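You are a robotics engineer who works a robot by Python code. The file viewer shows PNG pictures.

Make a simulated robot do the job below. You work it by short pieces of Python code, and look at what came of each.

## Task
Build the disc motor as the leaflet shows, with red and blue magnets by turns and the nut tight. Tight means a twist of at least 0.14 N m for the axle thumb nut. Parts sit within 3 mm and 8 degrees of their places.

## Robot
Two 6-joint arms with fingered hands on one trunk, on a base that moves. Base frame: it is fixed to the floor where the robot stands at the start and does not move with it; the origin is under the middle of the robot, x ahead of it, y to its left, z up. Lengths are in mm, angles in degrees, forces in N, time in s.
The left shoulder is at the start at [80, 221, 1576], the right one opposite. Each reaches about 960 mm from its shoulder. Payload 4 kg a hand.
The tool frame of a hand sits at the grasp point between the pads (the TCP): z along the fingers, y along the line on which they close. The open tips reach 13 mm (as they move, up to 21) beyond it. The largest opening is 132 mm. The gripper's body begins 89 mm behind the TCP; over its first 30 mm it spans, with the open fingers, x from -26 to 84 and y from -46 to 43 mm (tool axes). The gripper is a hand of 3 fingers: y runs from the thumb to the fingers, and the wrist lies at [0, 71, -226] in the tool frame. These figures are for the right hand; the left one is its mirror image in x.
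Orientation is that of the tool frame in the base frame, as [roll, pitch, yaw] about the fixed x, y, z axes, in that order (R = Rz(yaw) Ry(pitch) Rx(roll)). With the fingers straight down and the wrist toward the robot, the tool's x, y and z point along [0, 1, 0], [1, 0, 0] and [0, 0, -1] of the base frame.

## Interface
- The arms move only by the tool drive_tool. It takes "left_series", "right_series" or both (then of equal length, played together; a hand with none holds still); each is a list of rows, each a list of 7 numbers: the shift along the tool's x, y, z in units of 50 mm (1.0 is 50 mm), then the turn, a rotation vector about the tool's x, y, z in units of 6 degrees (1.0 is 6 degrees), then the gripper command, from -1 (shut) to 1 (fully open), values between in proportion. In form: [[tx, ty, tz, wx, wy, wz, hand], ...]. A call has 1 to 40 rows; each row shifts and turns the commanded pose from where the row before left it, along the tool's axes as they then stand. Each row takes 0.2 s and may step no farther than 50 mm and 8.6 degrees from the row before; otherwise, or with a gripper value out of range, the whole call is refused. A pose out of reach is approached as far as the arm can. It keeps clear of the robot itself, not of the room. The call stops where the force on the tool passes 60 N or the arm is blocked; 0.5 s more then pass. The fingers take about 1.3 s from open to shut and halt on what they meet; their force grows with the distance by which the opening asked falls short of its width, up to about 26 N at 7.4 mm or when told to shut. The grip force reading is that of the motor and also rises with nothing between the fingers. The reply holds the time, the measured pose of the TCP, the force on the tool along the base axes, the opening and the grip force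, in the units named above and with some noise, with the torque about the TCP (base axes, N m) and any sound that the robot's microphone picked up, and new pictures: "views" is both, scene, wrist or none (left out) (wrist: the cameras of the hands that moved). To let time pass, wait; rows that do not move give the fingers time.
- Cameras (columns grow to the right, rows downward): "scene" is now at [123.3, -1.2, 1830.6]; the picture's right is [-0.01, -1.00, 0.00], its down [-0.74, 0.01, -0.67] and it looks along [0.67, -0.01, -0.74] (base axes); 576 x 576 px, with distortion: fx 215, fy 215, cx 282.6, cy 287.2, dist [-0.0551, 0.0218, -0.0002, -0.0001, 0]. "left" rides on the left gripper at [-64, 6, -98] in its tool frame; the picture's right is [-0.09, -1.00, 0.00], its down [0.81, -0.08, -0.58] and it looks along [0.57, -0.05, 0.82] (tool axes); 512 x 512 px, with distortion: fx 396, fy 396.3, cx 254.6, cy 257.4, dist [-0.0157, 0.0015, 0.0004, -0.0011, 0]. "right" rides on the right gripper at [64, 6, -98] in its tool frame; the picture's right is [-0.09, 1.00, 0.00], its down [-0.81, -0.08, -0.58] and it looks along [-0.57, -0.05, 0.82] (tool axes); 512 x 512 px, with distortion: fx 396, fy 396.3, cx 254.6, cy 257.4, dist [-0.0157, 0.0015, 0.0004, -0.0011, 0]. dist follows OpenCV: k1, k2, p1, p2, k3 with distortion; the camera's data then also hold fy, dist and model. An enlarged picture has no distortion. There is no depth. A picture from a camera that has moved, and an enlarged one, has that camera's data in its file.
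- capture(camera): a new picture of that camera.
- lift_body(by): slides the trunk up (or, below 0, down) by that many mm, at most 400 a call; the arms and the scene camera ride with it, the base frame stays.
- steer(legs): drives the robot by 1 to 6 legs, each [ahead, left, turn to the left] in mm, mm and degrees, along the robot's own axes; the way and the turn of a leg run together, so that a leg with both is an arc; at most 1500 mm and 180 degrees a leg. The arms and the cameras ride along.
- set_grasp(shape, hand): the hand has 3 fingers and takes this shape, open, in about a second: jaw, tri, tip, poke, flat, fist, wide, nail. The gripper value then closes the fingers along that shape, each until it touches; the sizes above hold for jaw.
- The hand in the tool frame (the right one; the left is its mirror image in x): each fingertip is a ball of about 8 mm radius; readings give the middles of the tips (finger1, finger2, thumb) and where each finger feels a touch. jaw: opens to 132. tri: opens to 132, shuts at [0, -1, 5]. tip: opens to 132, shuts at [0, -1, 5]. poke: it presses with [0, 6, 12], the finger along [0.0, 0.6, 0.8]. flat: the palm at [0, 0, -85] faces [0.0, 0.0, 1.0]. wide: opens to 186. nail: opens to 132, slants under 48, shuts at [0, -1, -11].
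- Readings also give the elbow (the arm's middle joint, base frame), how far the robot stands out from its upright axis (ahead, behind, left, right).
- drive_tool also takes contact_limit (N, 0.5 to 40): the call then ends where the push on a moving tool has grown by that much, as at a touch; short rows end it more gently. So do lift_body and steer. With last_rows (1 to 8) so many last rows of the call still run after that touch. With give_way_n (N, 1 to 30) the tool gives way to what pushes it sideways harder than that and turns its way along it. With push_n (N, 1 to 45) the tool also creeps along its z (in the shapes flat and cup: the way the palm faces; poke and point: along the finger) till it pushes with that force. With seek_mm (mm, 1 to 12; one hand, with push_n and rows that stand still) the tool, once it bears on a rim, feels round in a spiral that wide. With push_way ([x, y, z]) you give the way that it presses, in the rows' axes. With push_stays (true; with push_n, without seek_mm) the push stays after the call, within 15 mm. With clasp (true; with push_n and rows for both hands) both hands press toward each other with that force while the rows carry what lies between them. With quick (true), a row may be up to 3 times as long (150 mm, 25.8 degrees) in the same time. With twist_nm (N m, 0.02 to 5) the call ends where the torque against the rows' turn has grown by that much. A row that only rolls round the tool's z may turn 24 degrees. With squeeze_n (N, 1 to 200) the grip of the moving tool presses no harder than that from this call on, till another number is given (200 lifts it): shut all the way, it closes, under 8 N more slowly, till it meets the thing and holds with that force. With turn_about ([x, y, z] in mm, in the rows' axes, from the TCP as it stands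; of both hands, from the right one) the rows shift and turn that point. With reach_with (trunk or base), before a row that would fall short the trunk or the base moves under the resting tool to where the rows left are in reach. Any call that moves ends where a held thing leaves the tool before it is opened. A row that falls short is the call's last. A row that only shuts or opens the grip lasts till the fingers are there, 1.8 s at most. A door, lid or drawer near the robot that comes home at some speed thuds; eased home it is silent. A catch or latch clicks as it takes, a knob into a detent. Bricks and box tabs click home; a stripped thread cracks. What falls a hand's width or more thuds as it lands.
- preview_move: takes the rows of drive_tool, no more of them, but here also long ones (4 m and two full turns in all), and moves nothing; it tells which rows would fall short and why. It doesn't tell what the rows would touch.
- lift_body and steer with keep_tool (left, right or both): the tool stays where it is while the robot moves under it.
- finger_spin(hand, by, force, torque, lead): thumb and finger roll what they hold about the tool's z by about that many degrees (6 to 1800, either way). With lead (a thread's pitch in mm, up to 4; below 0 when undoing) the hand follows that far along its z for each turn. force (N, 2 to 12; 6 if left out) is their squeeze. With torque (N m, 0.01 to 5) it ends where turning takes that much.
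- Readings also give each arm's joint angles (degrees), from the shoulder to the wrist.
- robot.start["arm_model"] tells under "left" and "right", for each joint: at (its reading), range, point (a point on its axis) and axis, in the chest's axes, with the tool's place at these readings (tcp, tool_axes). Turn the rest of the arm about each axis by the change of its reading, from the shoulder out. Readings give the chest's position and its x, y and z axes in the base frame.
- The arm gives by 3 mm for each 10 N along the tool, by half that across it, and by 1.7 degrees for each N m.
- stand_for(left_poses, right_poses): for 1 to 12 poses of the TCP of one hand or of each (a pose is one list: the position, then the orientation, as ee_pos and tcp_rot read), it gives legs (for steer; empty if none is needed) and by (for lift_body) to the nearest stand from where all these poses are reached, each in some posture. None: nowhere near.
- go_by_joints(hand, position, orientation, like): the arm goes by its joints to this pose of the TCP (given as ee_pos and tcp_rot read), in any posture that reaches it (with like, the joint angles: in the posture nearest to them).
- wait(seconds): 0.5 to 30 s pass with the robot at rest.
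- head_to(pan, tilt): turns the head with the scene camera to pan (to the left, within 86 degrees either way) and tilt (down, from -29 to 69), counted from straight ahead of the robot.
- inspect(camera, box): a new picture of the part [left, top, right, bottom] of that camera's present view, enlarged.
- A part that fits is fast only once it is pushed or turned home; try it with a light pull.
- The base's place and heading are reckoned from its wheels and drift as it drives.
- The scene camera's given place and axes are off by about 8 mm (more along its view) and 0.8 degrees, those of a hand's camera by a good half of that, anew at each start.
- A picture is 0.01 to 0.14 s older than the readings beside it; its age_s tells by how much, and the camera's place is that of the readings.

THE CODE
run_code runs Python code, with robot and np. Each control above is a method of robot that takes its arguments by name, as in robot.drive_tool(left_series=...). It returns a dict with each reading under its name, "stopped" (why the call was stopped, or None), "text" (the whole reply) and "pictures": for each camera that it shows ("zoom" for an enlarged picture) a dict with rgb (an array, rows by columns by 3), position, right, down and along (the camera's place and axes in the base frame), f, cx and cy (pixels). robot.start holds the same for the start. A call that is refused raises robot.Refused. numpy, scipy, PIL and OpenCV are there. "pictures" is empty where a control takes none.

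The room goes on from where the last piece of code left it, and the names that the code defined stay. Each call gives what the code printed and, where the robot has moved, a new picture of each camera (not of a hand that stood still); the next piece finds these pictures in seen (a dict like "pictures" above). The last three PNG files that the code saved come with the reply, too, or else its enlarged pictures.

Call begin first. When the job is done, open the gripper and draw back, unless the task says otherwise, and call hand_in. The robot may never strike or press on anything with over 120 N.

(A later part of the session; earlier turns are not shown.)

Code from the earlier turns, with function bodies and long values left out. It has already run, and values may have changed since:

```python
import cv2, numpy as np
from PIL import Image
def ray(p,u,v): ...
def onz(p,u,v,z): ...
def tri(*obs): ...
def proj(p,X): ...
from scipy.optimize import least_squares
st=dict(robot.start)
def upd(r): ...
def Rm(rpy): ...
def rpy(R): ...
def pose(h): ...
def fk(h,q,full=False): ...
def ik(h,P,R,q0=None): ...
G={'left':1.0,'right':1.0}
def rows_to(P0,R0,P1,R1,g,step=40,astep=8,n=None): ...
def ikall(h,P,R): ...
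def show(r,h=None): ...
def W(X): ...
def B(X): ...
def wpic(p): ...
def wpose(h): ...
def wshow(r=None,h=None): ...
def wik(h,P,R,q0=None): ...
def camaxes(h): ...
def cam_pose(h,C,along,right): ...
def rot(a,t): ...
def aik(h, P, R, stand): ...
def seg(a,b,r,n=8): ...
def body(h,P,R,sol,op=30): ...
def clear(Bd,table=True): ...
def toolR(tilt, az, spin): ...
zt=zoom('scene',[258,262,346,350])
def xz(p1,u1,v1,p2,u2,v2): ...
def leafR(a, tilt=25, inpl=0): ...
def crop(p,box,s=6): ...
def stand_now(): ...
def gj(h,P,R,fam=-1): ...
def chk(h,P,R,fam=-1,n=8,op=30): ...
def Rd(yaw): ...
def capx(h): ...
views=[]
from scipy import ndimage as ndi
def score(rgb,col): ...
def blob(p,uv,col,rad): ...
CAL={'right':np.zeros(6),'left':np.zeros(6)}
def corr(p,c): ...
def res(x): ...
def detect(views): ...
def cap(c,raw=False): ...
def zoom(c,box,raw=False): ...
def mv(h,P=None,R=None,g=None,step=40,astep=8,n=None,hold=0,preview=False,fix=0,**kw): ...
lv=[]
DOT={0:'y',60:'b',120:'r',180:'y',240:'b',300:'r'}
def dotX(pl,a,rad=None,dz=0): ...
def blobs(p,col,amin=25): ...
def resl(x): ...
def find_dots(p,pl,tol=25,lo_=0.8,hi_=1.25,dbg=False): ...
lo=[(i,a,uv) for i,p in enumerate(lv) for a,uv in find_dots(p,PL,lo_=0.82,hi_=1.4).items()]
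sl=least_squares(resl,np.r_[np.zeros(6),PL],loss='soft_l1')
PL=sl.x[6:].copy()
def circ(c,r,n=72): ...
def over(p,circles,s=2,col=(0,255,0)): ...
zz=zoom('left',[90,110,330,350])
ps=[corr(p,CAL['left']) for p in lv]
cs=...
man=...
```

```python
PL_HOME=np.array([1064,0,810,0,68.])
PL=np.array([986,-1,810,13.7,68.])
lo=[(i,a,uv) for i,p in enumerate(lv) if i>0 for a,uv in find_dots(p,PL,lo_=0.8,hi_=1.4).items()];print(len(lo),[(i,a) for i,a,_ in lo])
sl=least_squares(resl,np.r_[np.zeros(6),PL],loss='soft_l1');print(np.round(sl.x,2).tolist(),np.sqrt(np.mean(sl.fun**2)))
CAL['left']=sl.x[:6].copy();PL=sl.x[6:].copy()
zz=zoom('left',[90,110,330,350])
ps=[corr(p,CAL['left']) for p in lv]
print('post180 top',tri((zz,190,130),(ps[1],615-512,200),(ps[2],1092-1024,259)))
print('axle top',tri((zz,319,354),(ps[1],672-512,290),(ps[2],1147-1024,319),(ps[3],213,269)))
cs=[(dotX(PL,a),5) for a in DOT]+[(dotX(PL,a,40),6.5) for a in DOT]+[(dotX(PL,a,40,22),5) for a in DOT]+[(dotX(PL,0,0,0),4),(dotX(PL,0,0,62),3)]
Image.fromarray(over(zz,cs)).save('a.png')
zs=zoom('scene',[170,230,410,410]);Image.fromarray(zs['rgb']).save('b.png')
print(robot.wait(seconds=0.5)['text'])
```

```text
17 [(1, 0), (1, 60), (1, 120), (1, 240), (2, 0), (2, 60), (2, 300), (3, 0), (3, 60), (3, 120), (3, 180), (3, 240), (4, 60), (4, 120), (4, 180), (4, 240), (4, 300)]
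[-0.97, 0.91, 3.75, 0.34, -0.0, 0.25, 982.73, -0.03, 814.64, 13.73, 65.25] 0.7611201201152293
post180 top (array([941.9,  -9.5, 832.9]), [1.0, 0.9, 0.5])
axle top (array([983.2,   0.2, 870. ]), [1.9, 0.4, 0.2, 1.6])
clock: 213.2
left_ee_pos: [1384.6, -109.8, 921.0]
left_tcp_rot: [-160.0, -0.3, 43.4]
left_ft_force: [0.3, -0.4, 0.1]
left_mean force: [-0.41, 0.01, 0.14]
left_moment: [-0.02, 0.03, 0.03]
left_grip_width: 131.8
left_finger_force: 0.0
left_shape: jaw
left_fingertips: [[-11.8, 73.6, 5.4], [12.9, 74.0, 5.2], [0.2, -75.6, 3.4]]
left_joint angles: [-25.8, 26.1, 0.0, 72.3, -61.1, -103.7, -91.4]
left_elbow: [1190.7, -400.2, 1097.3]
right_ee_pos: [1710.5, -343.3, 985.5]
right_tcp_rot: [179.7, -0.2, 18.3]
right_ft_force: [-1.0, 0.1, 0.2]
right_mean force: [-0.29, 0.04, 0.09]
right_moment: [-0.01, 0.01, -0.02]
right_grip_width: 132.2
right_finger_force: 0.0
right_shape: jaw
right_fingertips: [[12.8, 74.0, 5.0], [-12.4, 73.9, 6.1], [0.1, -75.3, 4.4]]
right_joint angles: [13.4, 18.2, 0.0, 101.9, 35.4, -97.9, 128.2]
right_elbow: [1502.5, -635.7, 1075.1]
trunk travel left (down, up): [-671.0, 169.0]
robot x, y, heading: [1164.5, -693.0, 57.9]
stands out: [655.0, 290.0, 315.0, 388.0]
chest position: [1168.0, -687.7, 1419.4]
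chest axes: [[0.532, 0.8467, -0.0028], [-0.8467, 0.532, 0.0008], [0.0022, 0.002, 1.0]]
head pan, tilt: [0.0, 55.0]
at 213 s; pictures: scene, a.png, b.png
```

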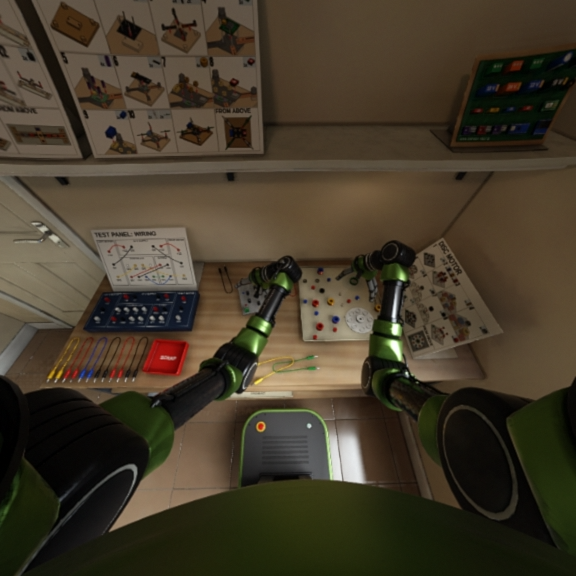

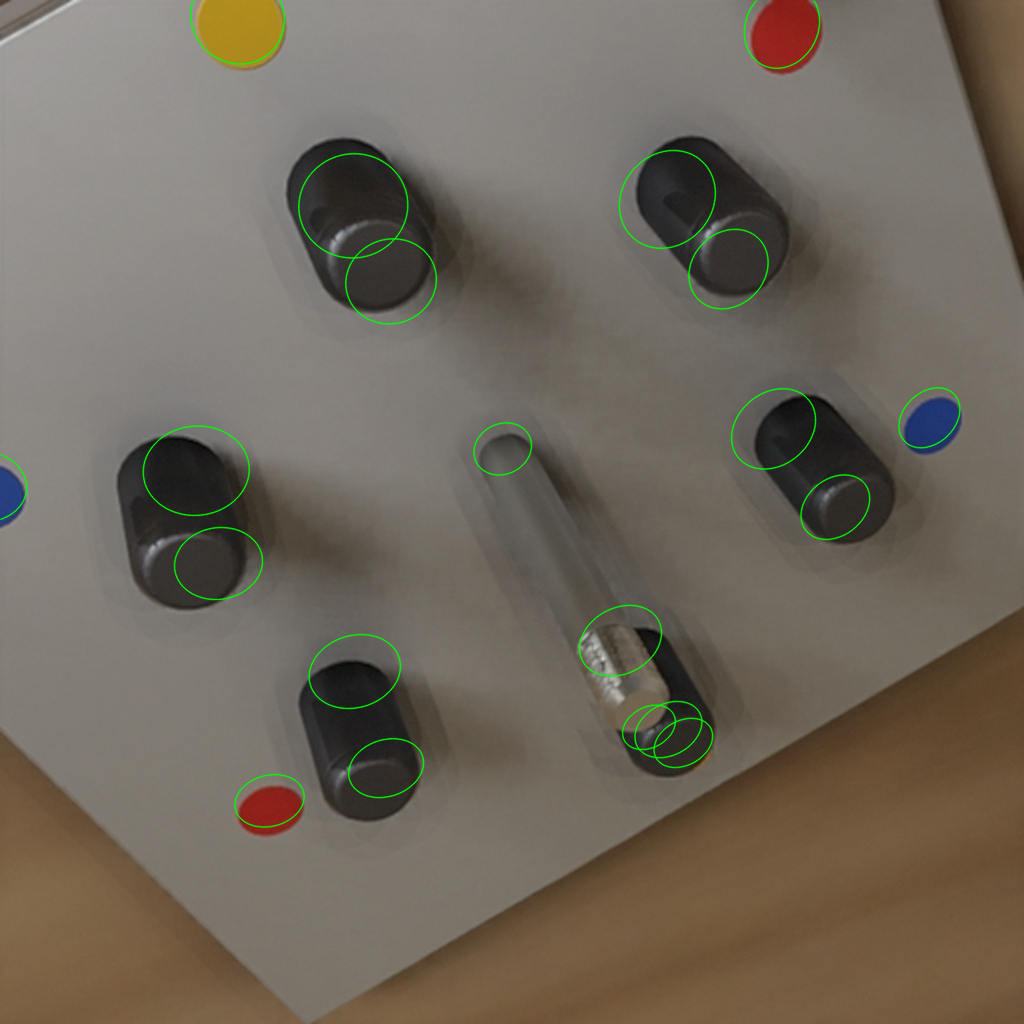

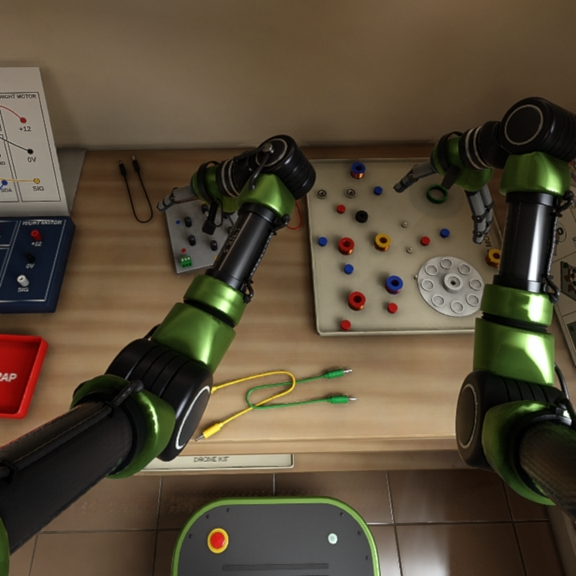

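```python
def gw(w): return float(np.clip(w/66-1,-1,1))
Pp=np.array([941.9,-9.5,832.])
print(chk('left',Pp+[0,0,70],Rd(5),n=3))
r=mv('left',Pp+[0,0,70],Rd(5),g=gw(30),hold=2,fix=1)
r=mv('left',Pp+[0,0,25],Rd(5),step=15,fix=1);wshow(r,'left')
p=zoom('left',[130,130,390,390])
Image.fromarray(over(p,[(Pp,5),(dotX(PL,0,0,56),3)])).save('a.png')
```

```text
[[68, -54, -106, -86], [66, -47, -108, -81], [64, -39, -110, -76]]
stopped=None t=217.9
 left P [942.1  -9.  857.5] rpy [179.9  -0.3   4.7] F [ 0.6 -0.4  0. ] M [-0.01, 0.01, 0.01] w 29.4 gf 0.1 q [-18, 32, 0, 59, -38, -105, -72]
at 218 s; pictures: scene, left, a.png
```

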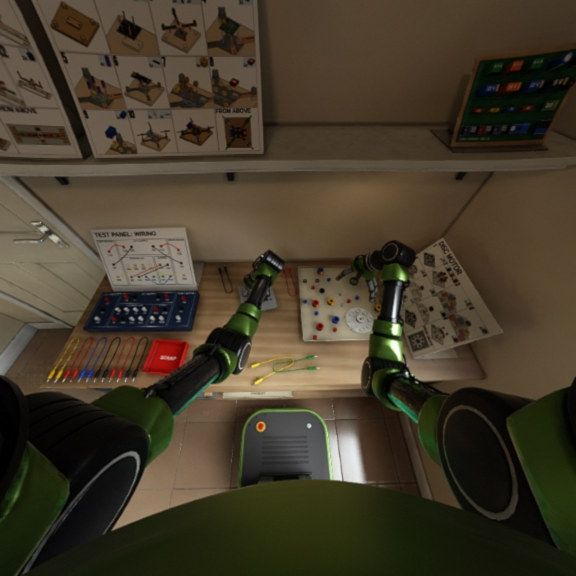

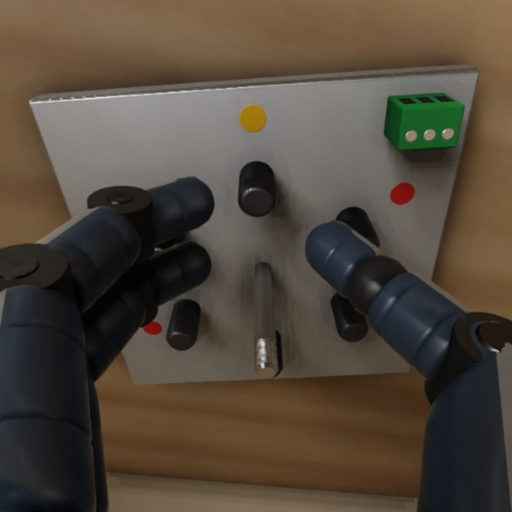

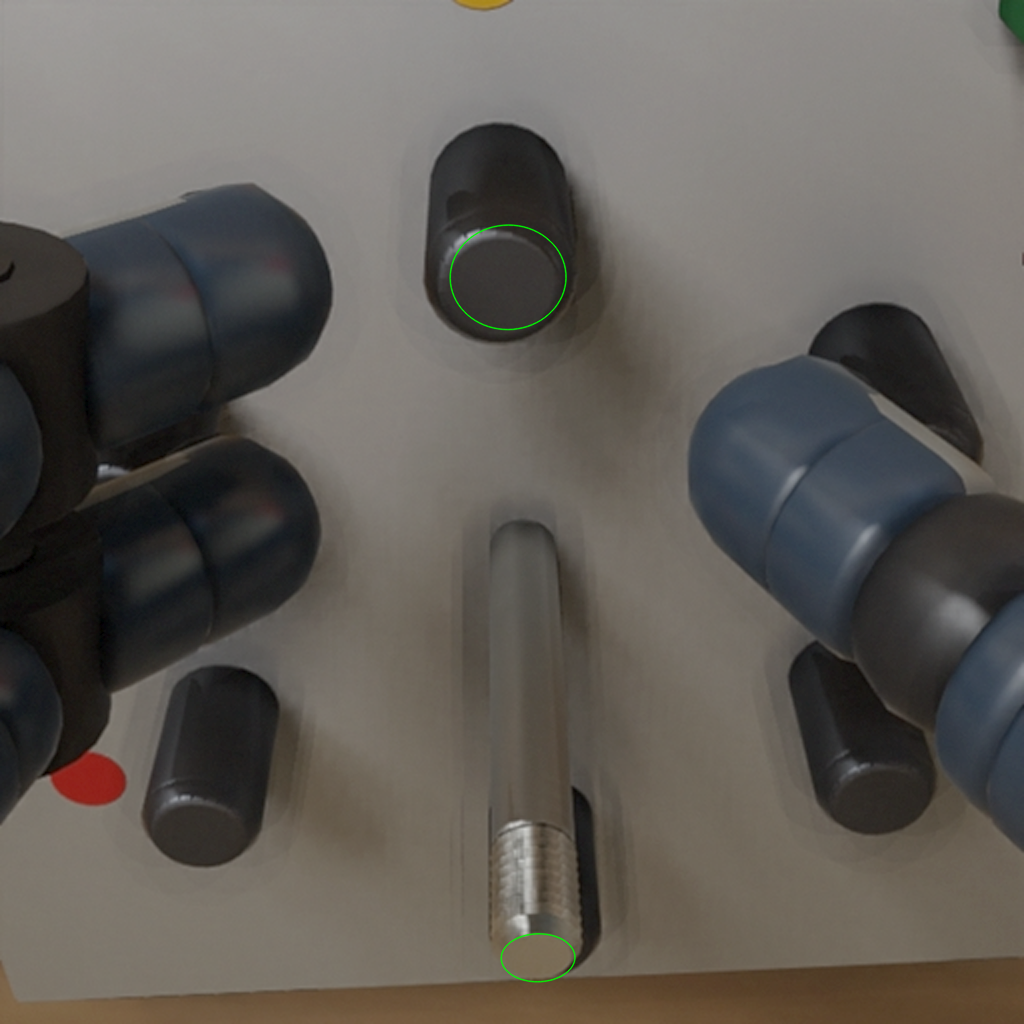

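```python
r=mv('left',Pp+[0,0,-2],Rd(5),step=5,contact_limit=3);wshow(r,'left')
r=mv('left',g=-1,n=1,squeeze_n=14);r=mv('left',n=1,hold=2);wshow(r,'left');print(r['left_fingertips'],r.get('left_touch'))
P,R=wpose('left')
r=mv('left',P+[-25,-8,0],R,step=4,contact_limit=10);wshow(r,'left')
if not r['stopped']:
    print(chk('left',[815,-45,P[2]],Rd(-3),n=4))
    r=mv('left',[815,-45,P[2]],Rd(-3),step=6,contact_limit=12);wshow(r,'left')
```

```text
stopped=None t=219.5
 left P [938.9  -9.8 828.6] rpy [180.    0.4   4.8] F [-0.5  0.8 -0.4] M [-0.02, 0.01, -0.02] w 29.4 gf 0.1 q [-18, 33, 0, 52, -37, -101, -69]
stopped=None t=222.1
 left P [939.6  -8.7 828.1] rpy [180.    0.4   4.8] F [-0.3  3.1 -0.5] M [-0.0, 0.02, 0.02] w 4.0 gf 13.8 q [-18, 33, 0, 52, -37, -101, -69]
[[-13.1, 10.2, 5.6], [11.4, 0.4, 2.1], [0.0, -10.7, 3.4]] [[-8.0, 6.1, 5.8], [5.1, 0.8, 0.9], [-1.3, -5.0, 2.9]]
stopped=None t=224.1
 left P [915.8 -18.1 828.5] rpy [179.9   0.3   4.9] F [ 3.5  0.2 -0.2] M [-0.03, 0.03, -0.01] w 3.6 gf 14.0 q [-20, 28, 0, 60, -37, -104, -69]
[[65, -37, -105, -71], [71, -38, -107, -72], [77, -38, -108, -73], [82, -38, -109, -74]]
stopped=None t=228.8
 left P [816.3 -44.4 827.8] rpy [-179.7   -0.4   -2.7] F [6.  1.6 1.2] M [-0.02, 0.14, 0.05] w 3.3 gf 14.2 q [-28, 12, 0, 83, -39, -110, -73]
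at 229 s; pictures: scene, left
```

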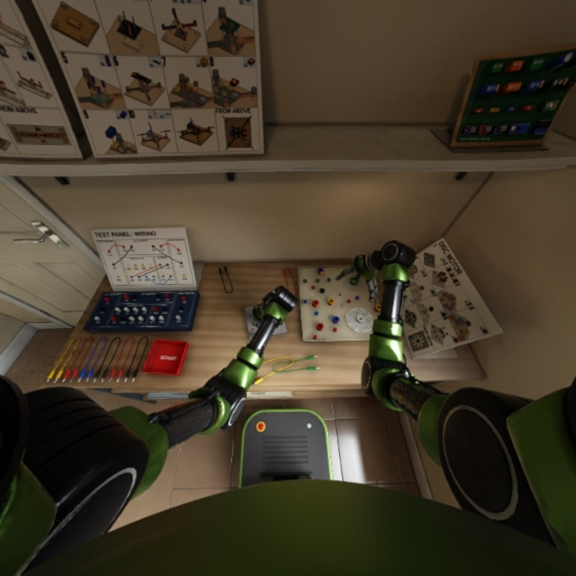

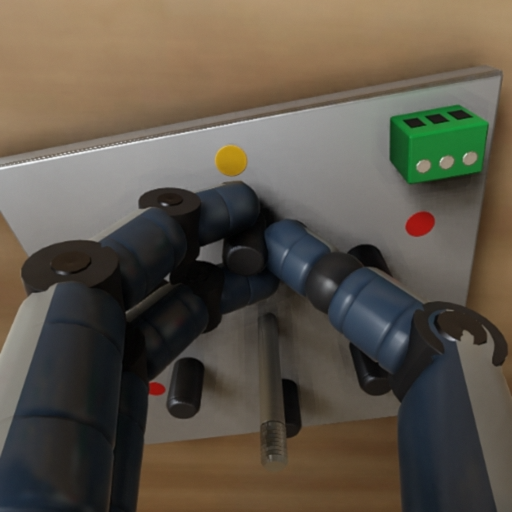

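```python
r=mv('left',wpose('left')[0]+[1,0,0],g=gw(28),n=1,hold=5);
r=mv('left',[816,-44,880],step=8);wshow(r,'left')
r=mv('left',[830,-10,920],Rd(-25),g=gw(100));wshow(r,'left')
def raw(h,d,n=1,hold=0,**kw):
    P,R=wpose(h);rows=[[*(R.T@np.array(d,float)/n/50),0,0,0,G[h]]]*n+[[0,0,0,0,0,0,G[h]]]*hold
    return upd(robot.drive_tool(**{h+'_series':[[float(x) for x in q] for q in rows]},**kw))
for d,n,kw in[([0,0,0],2,{}),([0,0,0],2,{}),([0,0,-10],3,{}),([0,0,0],2,{}),([0,0,-10],3,dict(contact_limit=3)),([0,0,0],2,{}),([0,0,0],2,{}),([0,0,20],3,{}),([0,0,0],2,{}),([1,0,0],1,{}),([1,0,0],1,{}),([-1,0,0],1,{}),([-1,0,0],1,{}),([0,1,0],1,{}),([0,-1,0],1,{})]:
    r=raw('left',d,n,**kw);print(d,kw,wpose('left')[0],rpy(wpose('left')[1]),W(st['chest position']),r['clock'])
```

```text
stopped=None t=232.4
 left P [816.2 -40.9 874.1] rpy [-179.6   -0.2   -2.8] F [0.  0.4 0.4] M [-0.03, -0.02, 0.01] w 28.8 gf 0.2 q [-27, 13, 0, 90, -41, -116, -79]
stopped=None t=233.5
 left P [831.8  -8.2 920.6] rpy [179.9  -0.1 -25.4] F [ 1.  -0.4  0. ] M [-0.02, 0.02, -0.02] w 100.2 gf 0.0 q [-23, 10, 0, 102, -42, -105, -106]
[0, 0, 0] {} [831.9  -8.3 920.4] [179.9  -0.1 -25.3] [ 322.5 -120.5 1418.9] 234.0
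[0, 0, 0] {} [832.   -8.3 920.3] [179.9  -0.1 -25.3] [ 322.6 -120.6 1418.9] 234.5
[0, 0, -10] {} [831.7 -11.1 909.9] [179.9  -0.1 -25.3] [ 322.6 -120.6 1418.9] 235.7
[0, 0, 0] {} [831.4 -10.8 909.9] [179.9  -0.1 -25.3] [ 322.6 -120.6 1418.9] 236.2
[0, 0, -10] {'contact_limit': 3} [830.  -11.3 900.5] [179.9  -0.  -25.3] [ 322.6 -120.6 1418.9] 237.3
[0, 0, 0] {} [830.1 -11.5 900. ] [179.9  -0.1 -25.3] [ 322.6 -120.6 1418.9] 237.7
[0, 0, 0] {} [830.  -11.7 900. ] [179.9  -0.1 -25.3] [ 322.6 -120.6 1418.9] 238.2
[0, 0, 20] {} [830.3 -11.9 920. ] [179.9  -0.1 -25.3] [ 322.6 -120.6 1418.9] 239.3
[0, 0, 0] {} [830.4 -11.7 920.3] [179.9  -0.1 -25.3] [ 322.6 -120.6 1418.9] 239.8
[1, 0, 0] {} [830.2  -9.7 922. ] [179.9  -0.1 -25.3] [ 322.6 -120.6 1418.9] 240.3
[1, 0, 0] {} [831.9 -10.7 921.3] [179.9  -0.1 -25.3] [ 322.6 -120.6 1418.9] 240.7
[-1, 0, 0] {} [831.8 -11.9 921. ] [179.9  -0.1 -25.3] [ 322.6 -120.6 1418.9] 241.2
[-1, 0, 0] {} [829.6 -10.5 920.5] [179.9  -0.1 -25.3] [ 322.6 -120.6 1418.9] 242.0
[0, 1, 0] {} [831.  -10.2 919.9] [179.9  -0.1 -25.3] [ 322.6 -120.6 1418.9] 242.5
[0, -1, 0] {} [830.5 -10.9 919. ] [179.9  -0.1 -25.3] [ 322.6 -120.6 1418.9] 243.2
at 243 s; pictures: scene, left
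```

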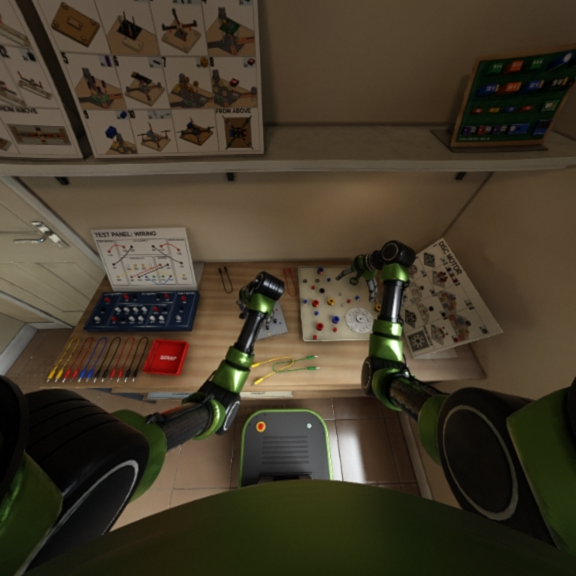

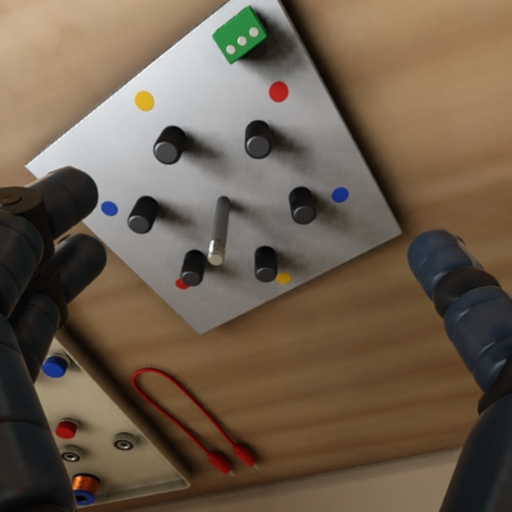

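```python
np.set_printoptions(precision=2)
def fit_plate(p,pl,free=(0,1,3),dots=None):
    d=dots or find_dots(p,pl,tol=40,lo_=0.72,hi_=1.3)
    def f(x):
        q=pl.copy();q[list(free)]=x;return np.concatenate([proj(p,dotX(q,a))[0]-uv for a,uv in d.items()])
    s=least_squares(f,pl[list(free)]);q=pl.copy();q[list(free)]=s.x
    return q,np.sqrt(np.mean(s.fun**2)),len(d)
p=cap('left');PL=np.array([860,-40,813,5,66.])
PL,e,n=fit_plate(p,PL,dots={180:(145,100),120:(279,91),60:(340,194),240:(109,208)});print(PL,e,n)
cum=np.zeros(3)
for d,n in[([0,0,0],1),([1,0,0],1),([1,0,0],1),([-1,0,0],1),([-1,0,0],1),([0,0.3,0],1),([0,0.3,0],1),([0,-0.6,0],1),([0,0,-5],2),([0,0,-5],2),([0,0,-5],2),([0,0,15],3),([0,0,0],3)]:
    r=raw('left',d,n,hold=1);cum+=d;p=cap('left');q,e,k=fit_plate(p,PL,(0,1,2,3))
    P=wpose('left')[0]
    print(d,'read-cmd',P-cum,'seen-cmd',P-cum-(q[:3]-PL[:3]),round(e,2),k)
```

```text
[861.76 -41.85 813.    13.38  66.  ] 0.5228276729857413 4
[0, 0, 0] read-cmd [830.52 -10.53 919.4 ] seen-cmd [830.28  -9.91 920.56] 0.17 5
[1, 0, 0] read-cmd [830.85  -9.83 920.2 ] seen-cmd [830.87  -7.89 921.43] 0.21 5
[1, 0, 0] read-cmd [830.02  -9.72 920.4 ] seen-cmd [830.02  -7.76 921.54] 0.15 5
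[-1, 0, 0] read-cmd [828.94 -10.54 921.1 ] seen-cmd [828.28  -9.25 922.72] 0.12 5
[-1, 0, 0] read-cmd [829.77 -10.65 921.  ] seen-cmd [829.05  -9.38 922.71] 0.16 5
[0, 0.3, 0] read-cmd [830.14 -10.6  919.2 ] seen-cmd [828.56  -9.26 920.07] 0.19 5
[0, 0.3, 0] read-cmd [830.31 -10.79 919.  ] seen-cmd [828.76  -9.46 919.79] 0.17 5
[0, -0.6, 0] read-cmd [830.26 -10.69 919.3 ] seen-cmd [828.7   -9.28 920.11] 0.18 5
[0, 0, -5] read-cmd [830.67 -10.21 921.4 ] seen-cmd [830.03  -9.18 922.98] 0.16 5
[0, 0, -5] read-cmd [831.24 -10.56 920.4 ] seen-cmd [831.4   -8.59 921.56] 0.13 5
[0, 0, -5] read-cmd [831.56 -10.13 919.6 ] seen-cmd [831.42  -8.84 921.28] 0.2 5
[0, 0, 15] read-cmd [829.57  -9.95 919.7 ] seen-cmd [828.97  -8.77 920.66] 0.17 5
[0, 0, 0] read-cmd [829.51  -9.86 919.8 ] seen-cmd [828.95  -8.7  920.8 ] 0.14 5
at 252 s; pictures: scene
```

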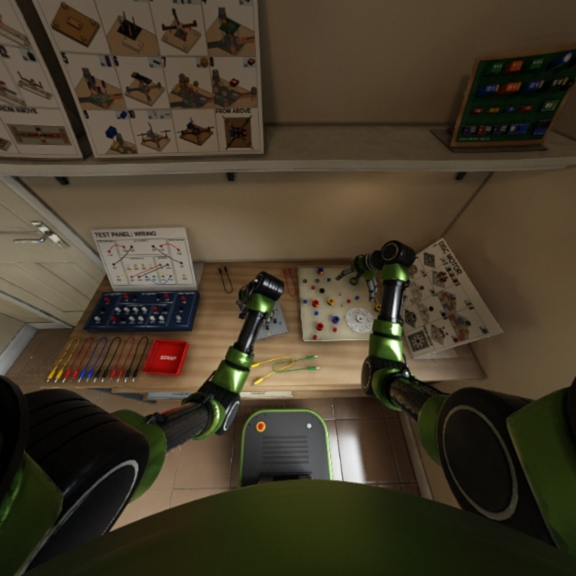

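```python
np.set_printoptions(precision=1)
def sidepose(az,dist,zc,tgt,roll):
    C=np.array([tgt[0]+dist*np.cos(np.radians(az)),tgt[1]+dist*np.sin(np.radians(az)),zc]);al=np.array(tgt)-C;al/=np.linalg.norm(al)
    hr=np.cross(al,[0,0,1.]);hr/=np.linalg.norm(hr);dn=np.cross(al,hr)
    return cam_pose('left',C,al,np.cos(np.radians(roll))*hr+np.sin(np.radians(roll))*dn)
tgt=[862,-42,850]
for az in(110,135,160):
  for roll in(0,45,90,135,180,-45,-90):
    P,R=sidepose(az,290,940,tgt,roll)
    for s_ in aik('left',P,R,stand_now()):
        if s_[0][5]<0:
            bd=body('left',P,R,s_,op=70);print(az,roll,P,rpy(R),s_[0].round(),'minz',round((bd[:,2]-bd[:,3])[bd[:,0]>540].min()),'wrist',s_[3],'elbow',s_[2])
```

```text
110 90 [797.5 124.1 905.3] [104.    4.7 -15.2] [  25.   21.    0.   66.   26. -113. -124.] minz 808 wrist [ 860.2  316.3 1028. ] elbow [ 552.4  172.5 1083. ]
110 135 [798.3 125.2 902.7] [134.6 -26.2 -35.2] [  24.    7.    0.   96.   25.  -93. -146.] minz 854 wrist [ 786.9  269.1 1090. ] elbow [ 473.3  133.  1051.4]
110 -90 [804.6 126.7 905.3] [-104.6   14.9 -127.5] [ 38. -11.   0.  81. 116. -91.  53.] minz 758 wrist [618.9 272.6 894.2] elbow [ 374.6   81.9 1043.6]
135 90 [733.4  81.3 905.3] [104.    4.7   9.8] [  31.   -4.    0.   97.   34. -109. -102.] minz 808 wrist [ 708.9  281.9 1028. ] elbow [ 412.1  108.5 1042.8]
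135 135 [733.6  82.6 902.7] [134.6 -26.2 -10.2] [  23.  -15.    0.  118.   18.  -84. -122.] minz 854 wrist [ 662.5  208.3 1090. ] elbow [ 346.5   79.3 1046.6]
135 180 [735.3  84.8 901.7] [-176.1  -37.5  -51.6] [  11.  -30.    0.  126.    6.  -42. -139.] minz 890 wrist [ 584.6  136.3 1076.5] elbow [ 246.7   71.2 1075.5]
135 -45 [738.5  85.3 907.8] [ -76.6   51.4 -100.1] [  36.  -17.    0.   74.  115. -108.   -3.] minz 647 wrist [555.2 214.1 832.2] elbow [ 339.2   57.6 1049.6]
135 -90 [738.7  86.6 905.3] [-104.6   14.9 -102.5] [ 20. -33.   0.  96. 140. -64.  23.] minz 730 wrist [508.7 140.4 894.2] elbow [ 238.3   42.5 1083.1]
160 0 [695.7  18.5 908.9] [15.7 71.4 -3.4] [ 27. -27.   0.  83. 100. -93. -49.] minz 658 wrist [515.9 158.5 845.8] elbow [ 279.3   41.6 1066.6]
160 45 [694.4  16.1 907.8] [78.8 41.2 38.3] [ 34. -24.   0.  97.  65. -98. -66.] minz 800 wrist [561.7 210.9 926.8] elbow [ 299.5   33.6 1061.8]
160 90 [693.3  15.4 905.3] [104.    4.7  34.8] [ 25. -27.   0. 117.  36. -88. -79.] minz 808 wrist [ 586.4  186.9 1028. ] elbow [ 275.8   44.1 1067.4]
160 135 [693.   16.7 902.7] [134.6 -26.2  14.8] [  0. -32.   0. 130.  -1. -71. -76.] minz 854 wrist [ 575.4  100.5 1090. ] elbow [ 231.4  100.4 1081.4]
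160 180 [693.6  19.3 901.7] [-176.1  -37.5  -26.6] [-35. -34.   0. 128. -52. -74. -60.] minz 890 wrist [ 535.2    2.4 1076.5] elbow [ 255.6  202.6 1085.8]
160 -90 [695.9  22.5 905.3] [-104.6   14.9  -77.5] [ -62.  -30.    0.   94. -122.  -82.  -74.] minz 736 wrist [464.7 -25.9 894.2] elbow [ 328.2  233.8 1073.9]
at 252 s; pictures: none, as the robot has not moved
```

```python
P,R=sidepose(128,300,935,tgt,140);LVIEW=(P,R)
print(P,rpy(R),chk('left',P+[0,0,30],R))
r=mv('left',P+[0,0,30],R,g=1,step=25,astep=6);r=mv('left',P,R);wshow(r,'left')
p=cap('left');print(fit_plate(p,PL,(0,1,2,3)))
zl=zoom('left',[150,150,380,380])
cs=[(dotX(PL,a),4.6) for a in DOT]+[(dotX(PL,a,43.5),6.5) for a in DOT]+[(dotX(PL,a,43.5,19),5) for a in DOT]+[(dotX(PL,0,0,0),4),(dotX(PL,0,0,57),3)]
Image.fromarray(over(zl,cs)).save('a.png')
```

```text
[744.3 104.7 900.3] [138.3 -30.  -20.4] [[107, -35, -102, -107], [112, -28, -99, -108], [116, -21, -96, -110], [119, -13, -93, -113], [121, -4, -90, -117], [121, 5, -88, -122], [120, 14, -88, -128], [119, 22, -88, -133]]
stopped=None t=255.2
 left P [746.2 104.5 899. ] rpy [138.3 -29.6 -20.6] F [-0.  -0.1 -0.8] M [-0.03, -0.02, 0.01] w 130.6 gf 0.1 q [26, -11, 0, 115, 22, -84, -135]
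(array([859.3, -42. , 815. ,  13.2,  66. ]), np.float64(6.355287432313019e-14), 2)
at 255 s; pictures: scene, left, a.png
```

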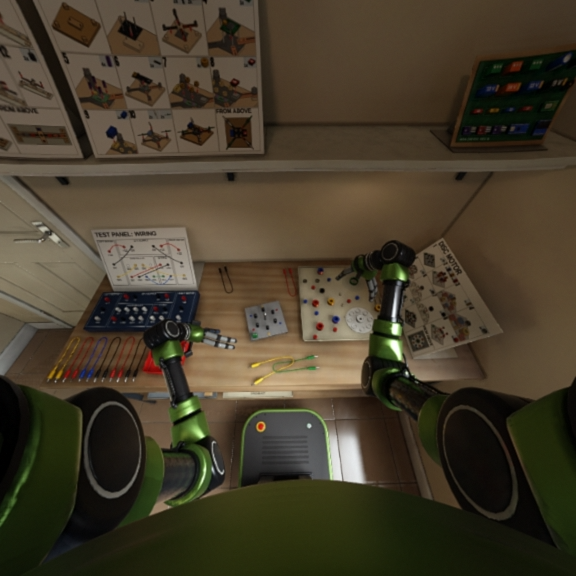

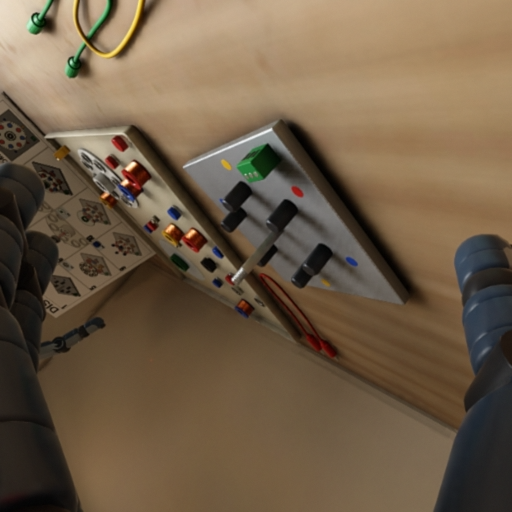

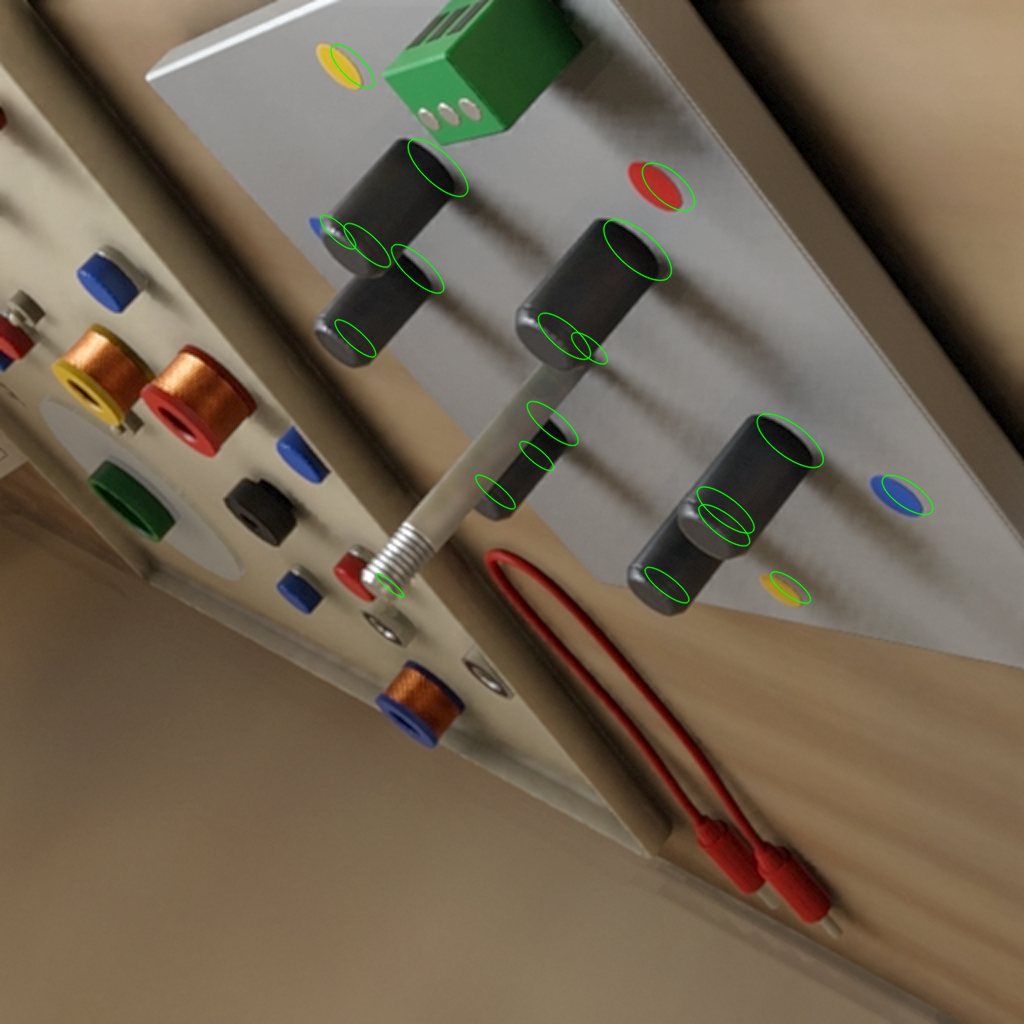

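```python
def look(c,X,half,raw=False):
    p=cap(c);uv=proj(p,X)[0];d=(np.array(X)-p['position'])@p['along'];hp=max(43,396*half/d);hp=min(hp,255)
    u=np.clip(uv[0],hp,512-hp);v=np.clip(uv[1],hp,512-hp)
    return zoom(c,[u-hp,v-hp,u+hp,v+hp],raw)
def upright(p,X,half,size=600):
    o=np.array(p['position']);al=np.array(X)-o;d=np.linalg.norm(al);al/=d;rt=np.cross(al,[0,0,1.]);rt/=np.linalg.norm(rt);dn=np.cross(al,rt)
    q=dict(position=o,right=rt,down=dn,along=al,f=size/2*d/half,cx=size/2-.5,cy=size/2-.5)
    yy,xx=np.mgrid[:size,:size];D=al+((xx-q['cx'])/q['f'])[...,None]*rt+((yy-q['cy'])/q['f'])[...,None]*dn
    uv=proj(p,o+100*D.reshape(-1,3)).reshape(size,size,2).astype(np.float32)
    q['rgb']=cv2.remap(p['rgb'],uv[...,0],uv[...,1],cv2.INTER_CUBIC);return q
def side(X,half=35,size=600): return upright(look('left',X,half*1.2),X,half,size)
def sample(p,pts):
    uv=proj(p,pts.reshape(-1,3));im=np.sqrt(p['rgb'].astype(float)/255)
    v=np.stack([ndi.map_coordinates(im[...,k],[uv[:,1],uv[:,0]],order=1,mode='nearest') for k in range(3)],1)
    H,Wd=im.shape[:2];ok=(uv[:,0]>1)&(uv[:,0]<Wd-2)&(uv[:,1]>1)&(uv[:,1]<H-2)
    return v.reshape(*pts.shape[:-1],3),ok.reshape(pts.shape[:-1])
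def edgemap(p,c,half,res=0.1):
    n=int(half/res);g=np.arange(-n,n+1)*res;pts=np.stack([c[0]+g[None,:]+0*g[:,None],c[1]+g[:,None]+0*g[None,:],np.full((len(g),len(g)),c[2])],-1)
    v,ok=sample(p,pts)
    gx=np.stack([ndi.gaussian_filter(v[...,k],1.5,order=(0,1)) for k in range(3)],-1);gy=np.stack([ndi.gaussian_filter(v[...,k],1.5,order=(1,0)) for k in range(3)],-1)
    return g,gx*ok[...,None],gy*ok[...,None]
from scipy.optimize import minimize
def fitc(p,c,r,search=3,dr=0.0,arcs=None,capv=0.012):
    # horizontal circle of radius r (+-dr) near c; returns centre, radius, score
    c=np.array(c,float);g,gx,gy=edgemap(p,c,r+dr+search+1.5);t=np.linspace(0,2*np.pi,120,endpoint=False)
    if arcs is not None: t=np.concatenate([np.radians(np.arange(a,b,3.)) for a,b in arcs])
    ct,sn=np.cos(t),np.sin(t);n=(len(g)-1)/2
    def sc(x,order=1):
        x=np.atleast_2d(x);X=(x[:,0:1]+x[:,2:3]*ct)/0.1+n;Y=(x[:,1:2]+x[:,2:3]*sn)/0.1+n;m=0;mt=0
        for k in range(3):
            a=ndi.map_coordinates(gx[...,k],[Y,X],order=order);b=ndi.map_coordinates(gy[...,k],[Y,X],order=order)
            m=m+(a*ct+b*sn)**2;mt=mt+(b*ct-a*sn)**2
        return np.tanh(np.maximum(np.sqrt(m)-np.sqrt(mt),0)/capv).mean(1)
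    s_=np.arange(-search,search+.01,0.2);rs=np.arange(r-dr,r+dr+.01,0.2)
    cand=np.array([(a,b,q) for a in s_ for b in s_ for q in rs]);v=np.concatenate([sc(cand[i:i+5000],0) for i in range(0,len(cand),5000)]);x0=cand[v.argmax()]
    if dr>0: x=minimize(lambda x:-sc(x)[0],x0,method='Nelder-Mead',options=dict(initial_simplex=x0+np.r_[np.zeros((1,3)),np.eye(3)*0.15],xatol=0.01)).x
    else: x=np.r_[minimize(lambda x:-sc(np.r_[x,r])[0],x0[:2],method='Nelder-Mead',options=dict(initial_simplex=x0[:2]+np.r_[np.zeros((1,2)),np.eye(2)*0.15],xatol=0.01)).x,r]
    return c+[x[0],x[1],0],float(x[2]),float(sc(x)[0])
def save(ims,name='a.png',cols=None):
    hmax=max(i.shape[0] for i in ims);ims=[cv2.resize(i,(int(i.shape[1]*hmax/i.shape[0]),hmax),interpolation=cv2.INTER_CUBIC) for i in ims]
    if cols:
        ims+= [np.zeros_like(ims[0])]*(-len(ims)%cols);im=np.vstack([np.hstack(ims[i:i+cols]) for i in range(0,len(ims),cols)])
    else: im=np.hstack(ims)
    Image.fromarray(im).save(name)
r=gj('right',[920,-330,980],Rd(-125));wshow(r,'right')
pv=[]
for yaw,zz_ in[(-120,930),(-170,920),(-70,920)]:
    R=Rd(yaw);P=np.array([862,-42,zz_])+R@[25,0,0]
    c=chk('right',P,R,n=5);print(c)
    if None in c: continue
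    r=mv('right',P,R,g=0.7,hold=2);pv.append((cap('right'),look('right',[862,-42,835],62)))
    print(fit_plate(pv[-1][0],PL,(0,1,2,3)))
save([b['rgb'] for a,b in pv])
```

```text
stopped=None t=261.0
 right P [ 920.  -329.9  979.8] rpy [-179.9    0.1 -125.1] F [-0.2  0.3  1.2] M [0.01, 0.01, 0.0] w 132.2 gf 0.1 q [-7, 17, 0, 102, -25, -87, -145]
[[101, -28, -88, -139], [100, -31, -89, -134], [98, -33, -90, -129], [94, -35, -91, -124], [89, -37, -91, -118]]
(array([858. , -44.7, 817.7,  13.6,  66. ]), np.float64(0.1651729961245698), 6)
[[85, -40, -97, -109], [82, -41, -102, -101], [79, -42, -108, -92], [75, -41, -113, -83], None]
[[90, -33, -86, -127], [91, -28, -81, -136], [92, -23, -76, -146], [92, -16, -72, -157], [92, -8, -70, -168]]
(array([860.4, -44.9, 818.2,  13.5,  66. ]), np.float64(0.2101075039947745), 6)
at 265 s; pictures: scene, right, a.png
```

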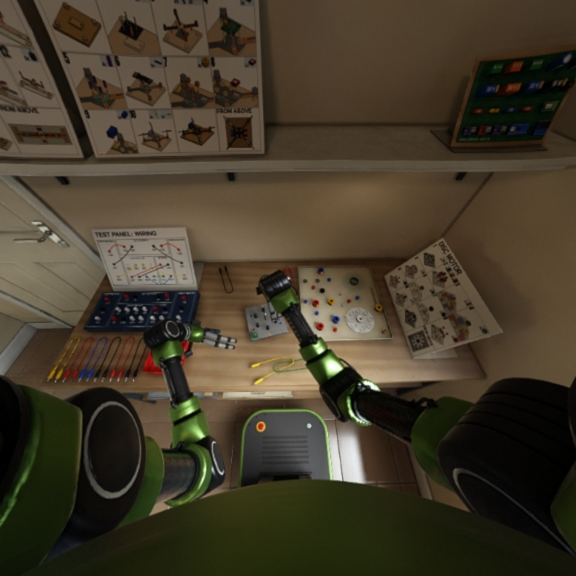

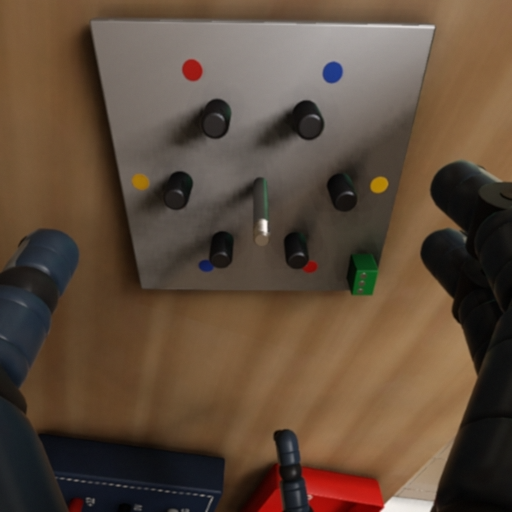

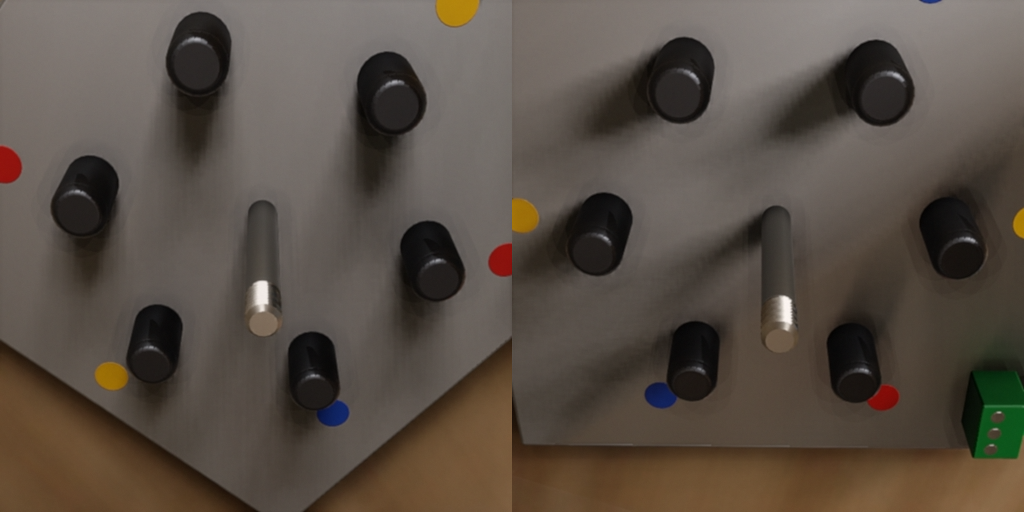

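```python
np.set_printoptions(precision=2)
p,zp=pv[-1]
PL=np.array([860,-42,812,13.5,68.]);q,e,n=fit_plate(p,PL,(0,1,2,3));print(q,e)
cs=[onz(p,*uv,q[2]) for uv in[(91,19.5),(434,26.5),(141,288)]];print(np.linalg.norm(cs[0]-cs[1]),np.linalg.norm(cs[0]-cs[2]))
for p,zp in pv:
    q,e,n=fit_plate(p,PL,(0,1,2,3))
    tops=[fitc(zp,dotX(q,a,45,22),4.8,search=2.5,dr=0.6) for a in DOT]
    T=np.array([t[0] for t in tops]);c=T.mean(0);print(q,'ring r',np.linalg.norm(T-c,axis=1),'centre off',c-q[:3],[round(t[1],1) for t in tops],'view',(p['position']-c)/(p['position']-c)[2])
    ax_=fitc(zp,dotX(q,0,0,59),2.8,search=2.5,dr=0.4);print('axle',ax_[0]-q[:3],ax_[1:])
save([over(zp,[(t[0],t[1]) for t in tops]+[(ax_[0],ax_[1])]+[(dotX(q,a,45),7) for a in DOT]+[(dotX(q,0,0),4)])])
X=dotX(q,225,88);R=Rd(-110)
r=mv('right',[X[0],X[1],870],R,g=gw(6),hold=3,fix=1)
r=mv('right',[X[0],X[1],835],R,step=10)
r=mv('right',[X[0],X[1],818],R,step=1.5,contact_limit=2);wshow(r,'right');print(r['right_fingertips'],r.get('right_touch'))
r=mv('right',[X[0],X[1],900],R,step=20)
```

```text
[859.56 -42.18 812.05  13.46  68.  ] 0.2101075039947629
156.9086642092632 157.50358676222424
[859.47 -42.48 811.2   13.58  68.  ] ring r [44.67 45.31 44.74 44.66 45.09 45.06] centre off [ 0.21 -0.25 22.  ] [5.4, 4.8, 5.3, 4.9, 5.2, 5.4] view [-0.25 -0.37  1.  ]
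axle [ 0.8   0.45 59.  ] (2.925604814839051, 0.9146267273440283)
[859.56 -42.18 812.05  13.46  68.  ] ring r [45.08 45.   45.31 45.4  45.24 45.48] centre off [ 0.03  0.2  22.  ] [4.8, 5.2, 5.2, 5.2, 5.3, 5.3] view [ 0.15 -0.49  1.  ]
axle [ 0.29  0.86 59.  ] (2.9126036434576794, 0.8277005867369769)
STOP stopped in row 8 (right hand): the force on the tool changed by as much as was asked; the commanded pose now l
stopped=stopped in row 8 (right hand): the force on the tool changed by as much as was asked; the commanded pose now lies on the row's line, as far along as the tool got t=271.6
 right P [ 812.74 -117.92  827.6 ] rpy [-179.8    0.2 -110.1] F [-0.53 -0.09  0.5 ] M [0.0, 0.01, 0.01] w 6.6 gf 0.1 q [-36, 6, 0, 91, -34, -74, -122]
[[11.9, 11.3, 5.1], [-12.9, 11.0, 4.8], [-0.1, -12.3, 4.3]] None
at 273 s; pictures: scene, right, a.png
```

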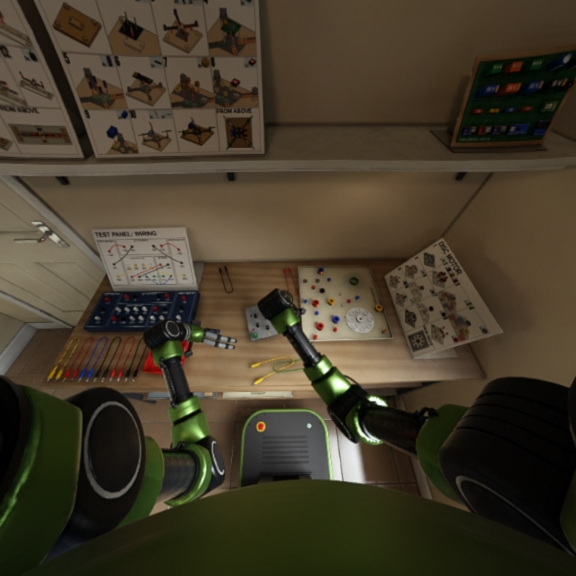

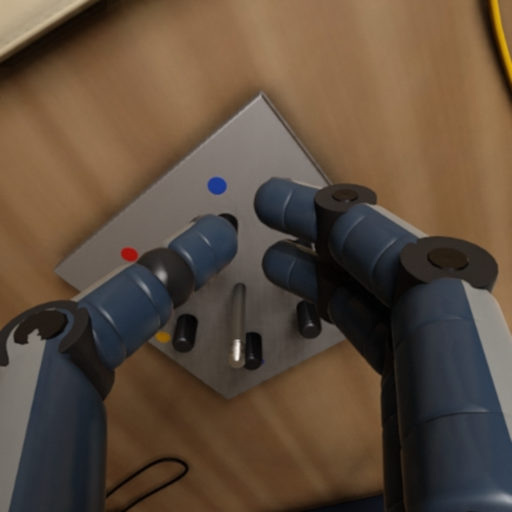

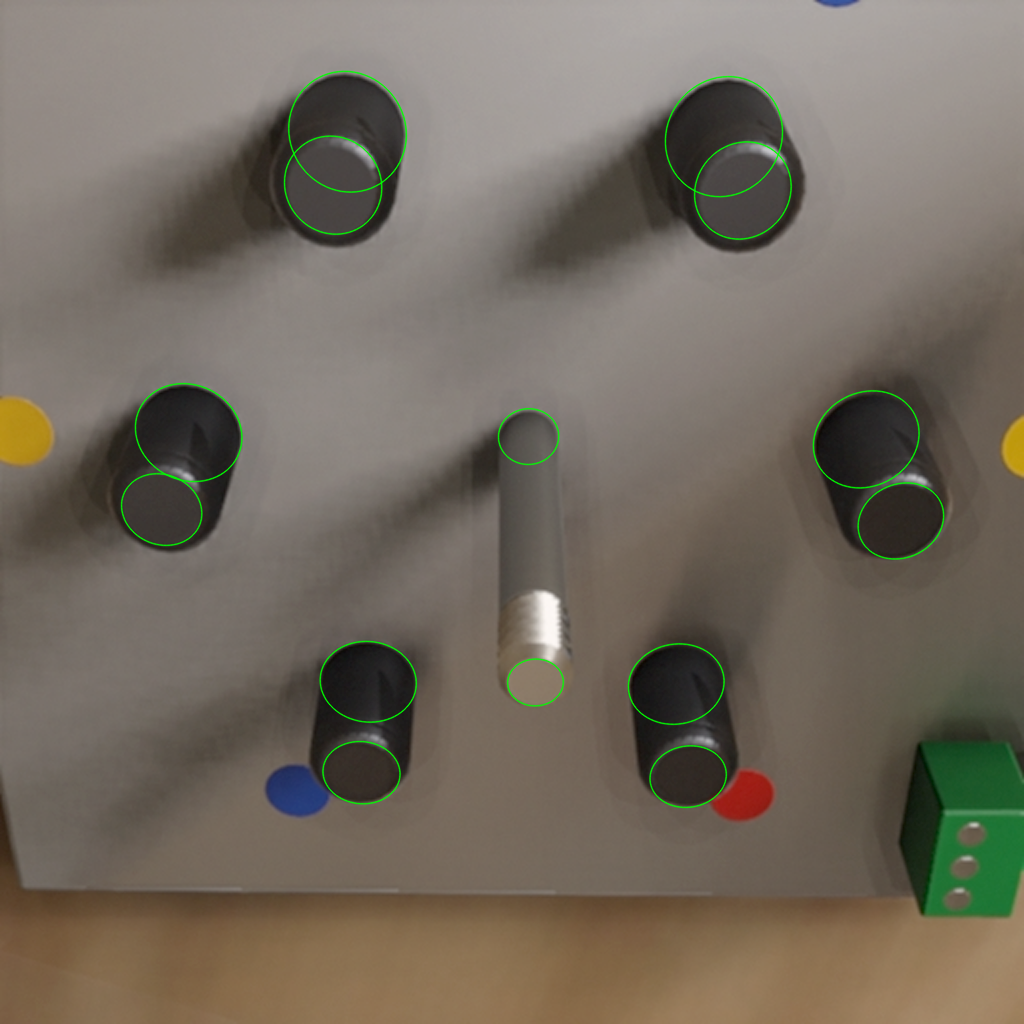

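```python
np.set_printoptions(precision=1)
PL=np.array([859.5,-42.3,811.6,13.5,68.])
V=[corr(v,CAL['right']) for v in views]
print('redA',tri((V[0],438,92),(V[2],1385-1024,35),(V[10],405,355)))
print('redB',tri((V[0],342,249),(V[2],1383-1024,244),(V[10],274,336),(V[13],189,340)))
print('bluA',tri((V[0],301,89),(V[2],1238-1024,118),(V[10],415,283),(V[13],338,307)))
print('bluB',tri((V[0],196,381),(V[2],1319-1024,420),(V[4],689-512,853-512)))
print('yelA',tri((V[0],248,221),(V[2],1271-1024,261),(V[10],294,266),(V[13],248,259)))
print('yelB',tri((V[5],179,52),(V[13],503,38)))
print('nut',tri((V[0],254,293),(V[2],1323-1024,322),(V[10],201,278),(V[13],138,243)))
print('bear1',tri((V[0],239,342),(V[2],1341-1024,369),(V[10],115,272),(V[13],20,201)))
print('bear2',tri((V[0],299,359),(V[2],1414-1024,364),(V[10],111,328)))
print('hub',tri((V[5],376,134),(V[3],398,535-512),(V[13],431,197)))
print('cover',tri((V[5],110,298),(V[3],101,655-512),(V[2],1130-1024,378)))
print('sleeve',onz(zt,493,427,829))
r=mv('right',[860,-250,900],Rd(-135),g=gw(70),hold=1)
r=mv('right',[850,-270,880],Rd(-135),hold=1)
```

```text
redA (array([ 818.3, -275.3,  820.4]), [1.9, 1.1, 1.0])
redB (array([ 935. , -269.4,  820.8]), [1.1, 0.5, 0.9, 0.6])
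bluA (array([ 849.4, -349.1,  822.3]), [1.7, 1.0, 0.9, 0.7])
bluB (array([1126.1, -315.4,  817.4]), [0.0, 0.3, 0.2])
yelA (array([ 941.1, -341.2,  821.8]), [1.8, 0.7, 0.8, 1.2])
yelB (array([ 900.8, -553.3,  823.6]), [0.4, 0.4])
nut (array([1003.7, -309.2,  815.5]), [0.7, 1.0, 1.3, 0.8])
bear1 (array([1067.1, -294.7,  809.3]), [1.3, 0.8, 0.9, 0.5])
bear2 (array([1066.4, -233.3,  808.9]), [1.0, 1.0, 0.2])
hub (array([ 851.4, -456.8,  819. ]), [1.2, 1.9, 0.9])
cover (array([1060.4, -474.6,  809.6]), [0.7, 1.2, 0.6])
sleeve [ 788.8 -551.1  829. ]
at 275 s; pictures: scene, right
```

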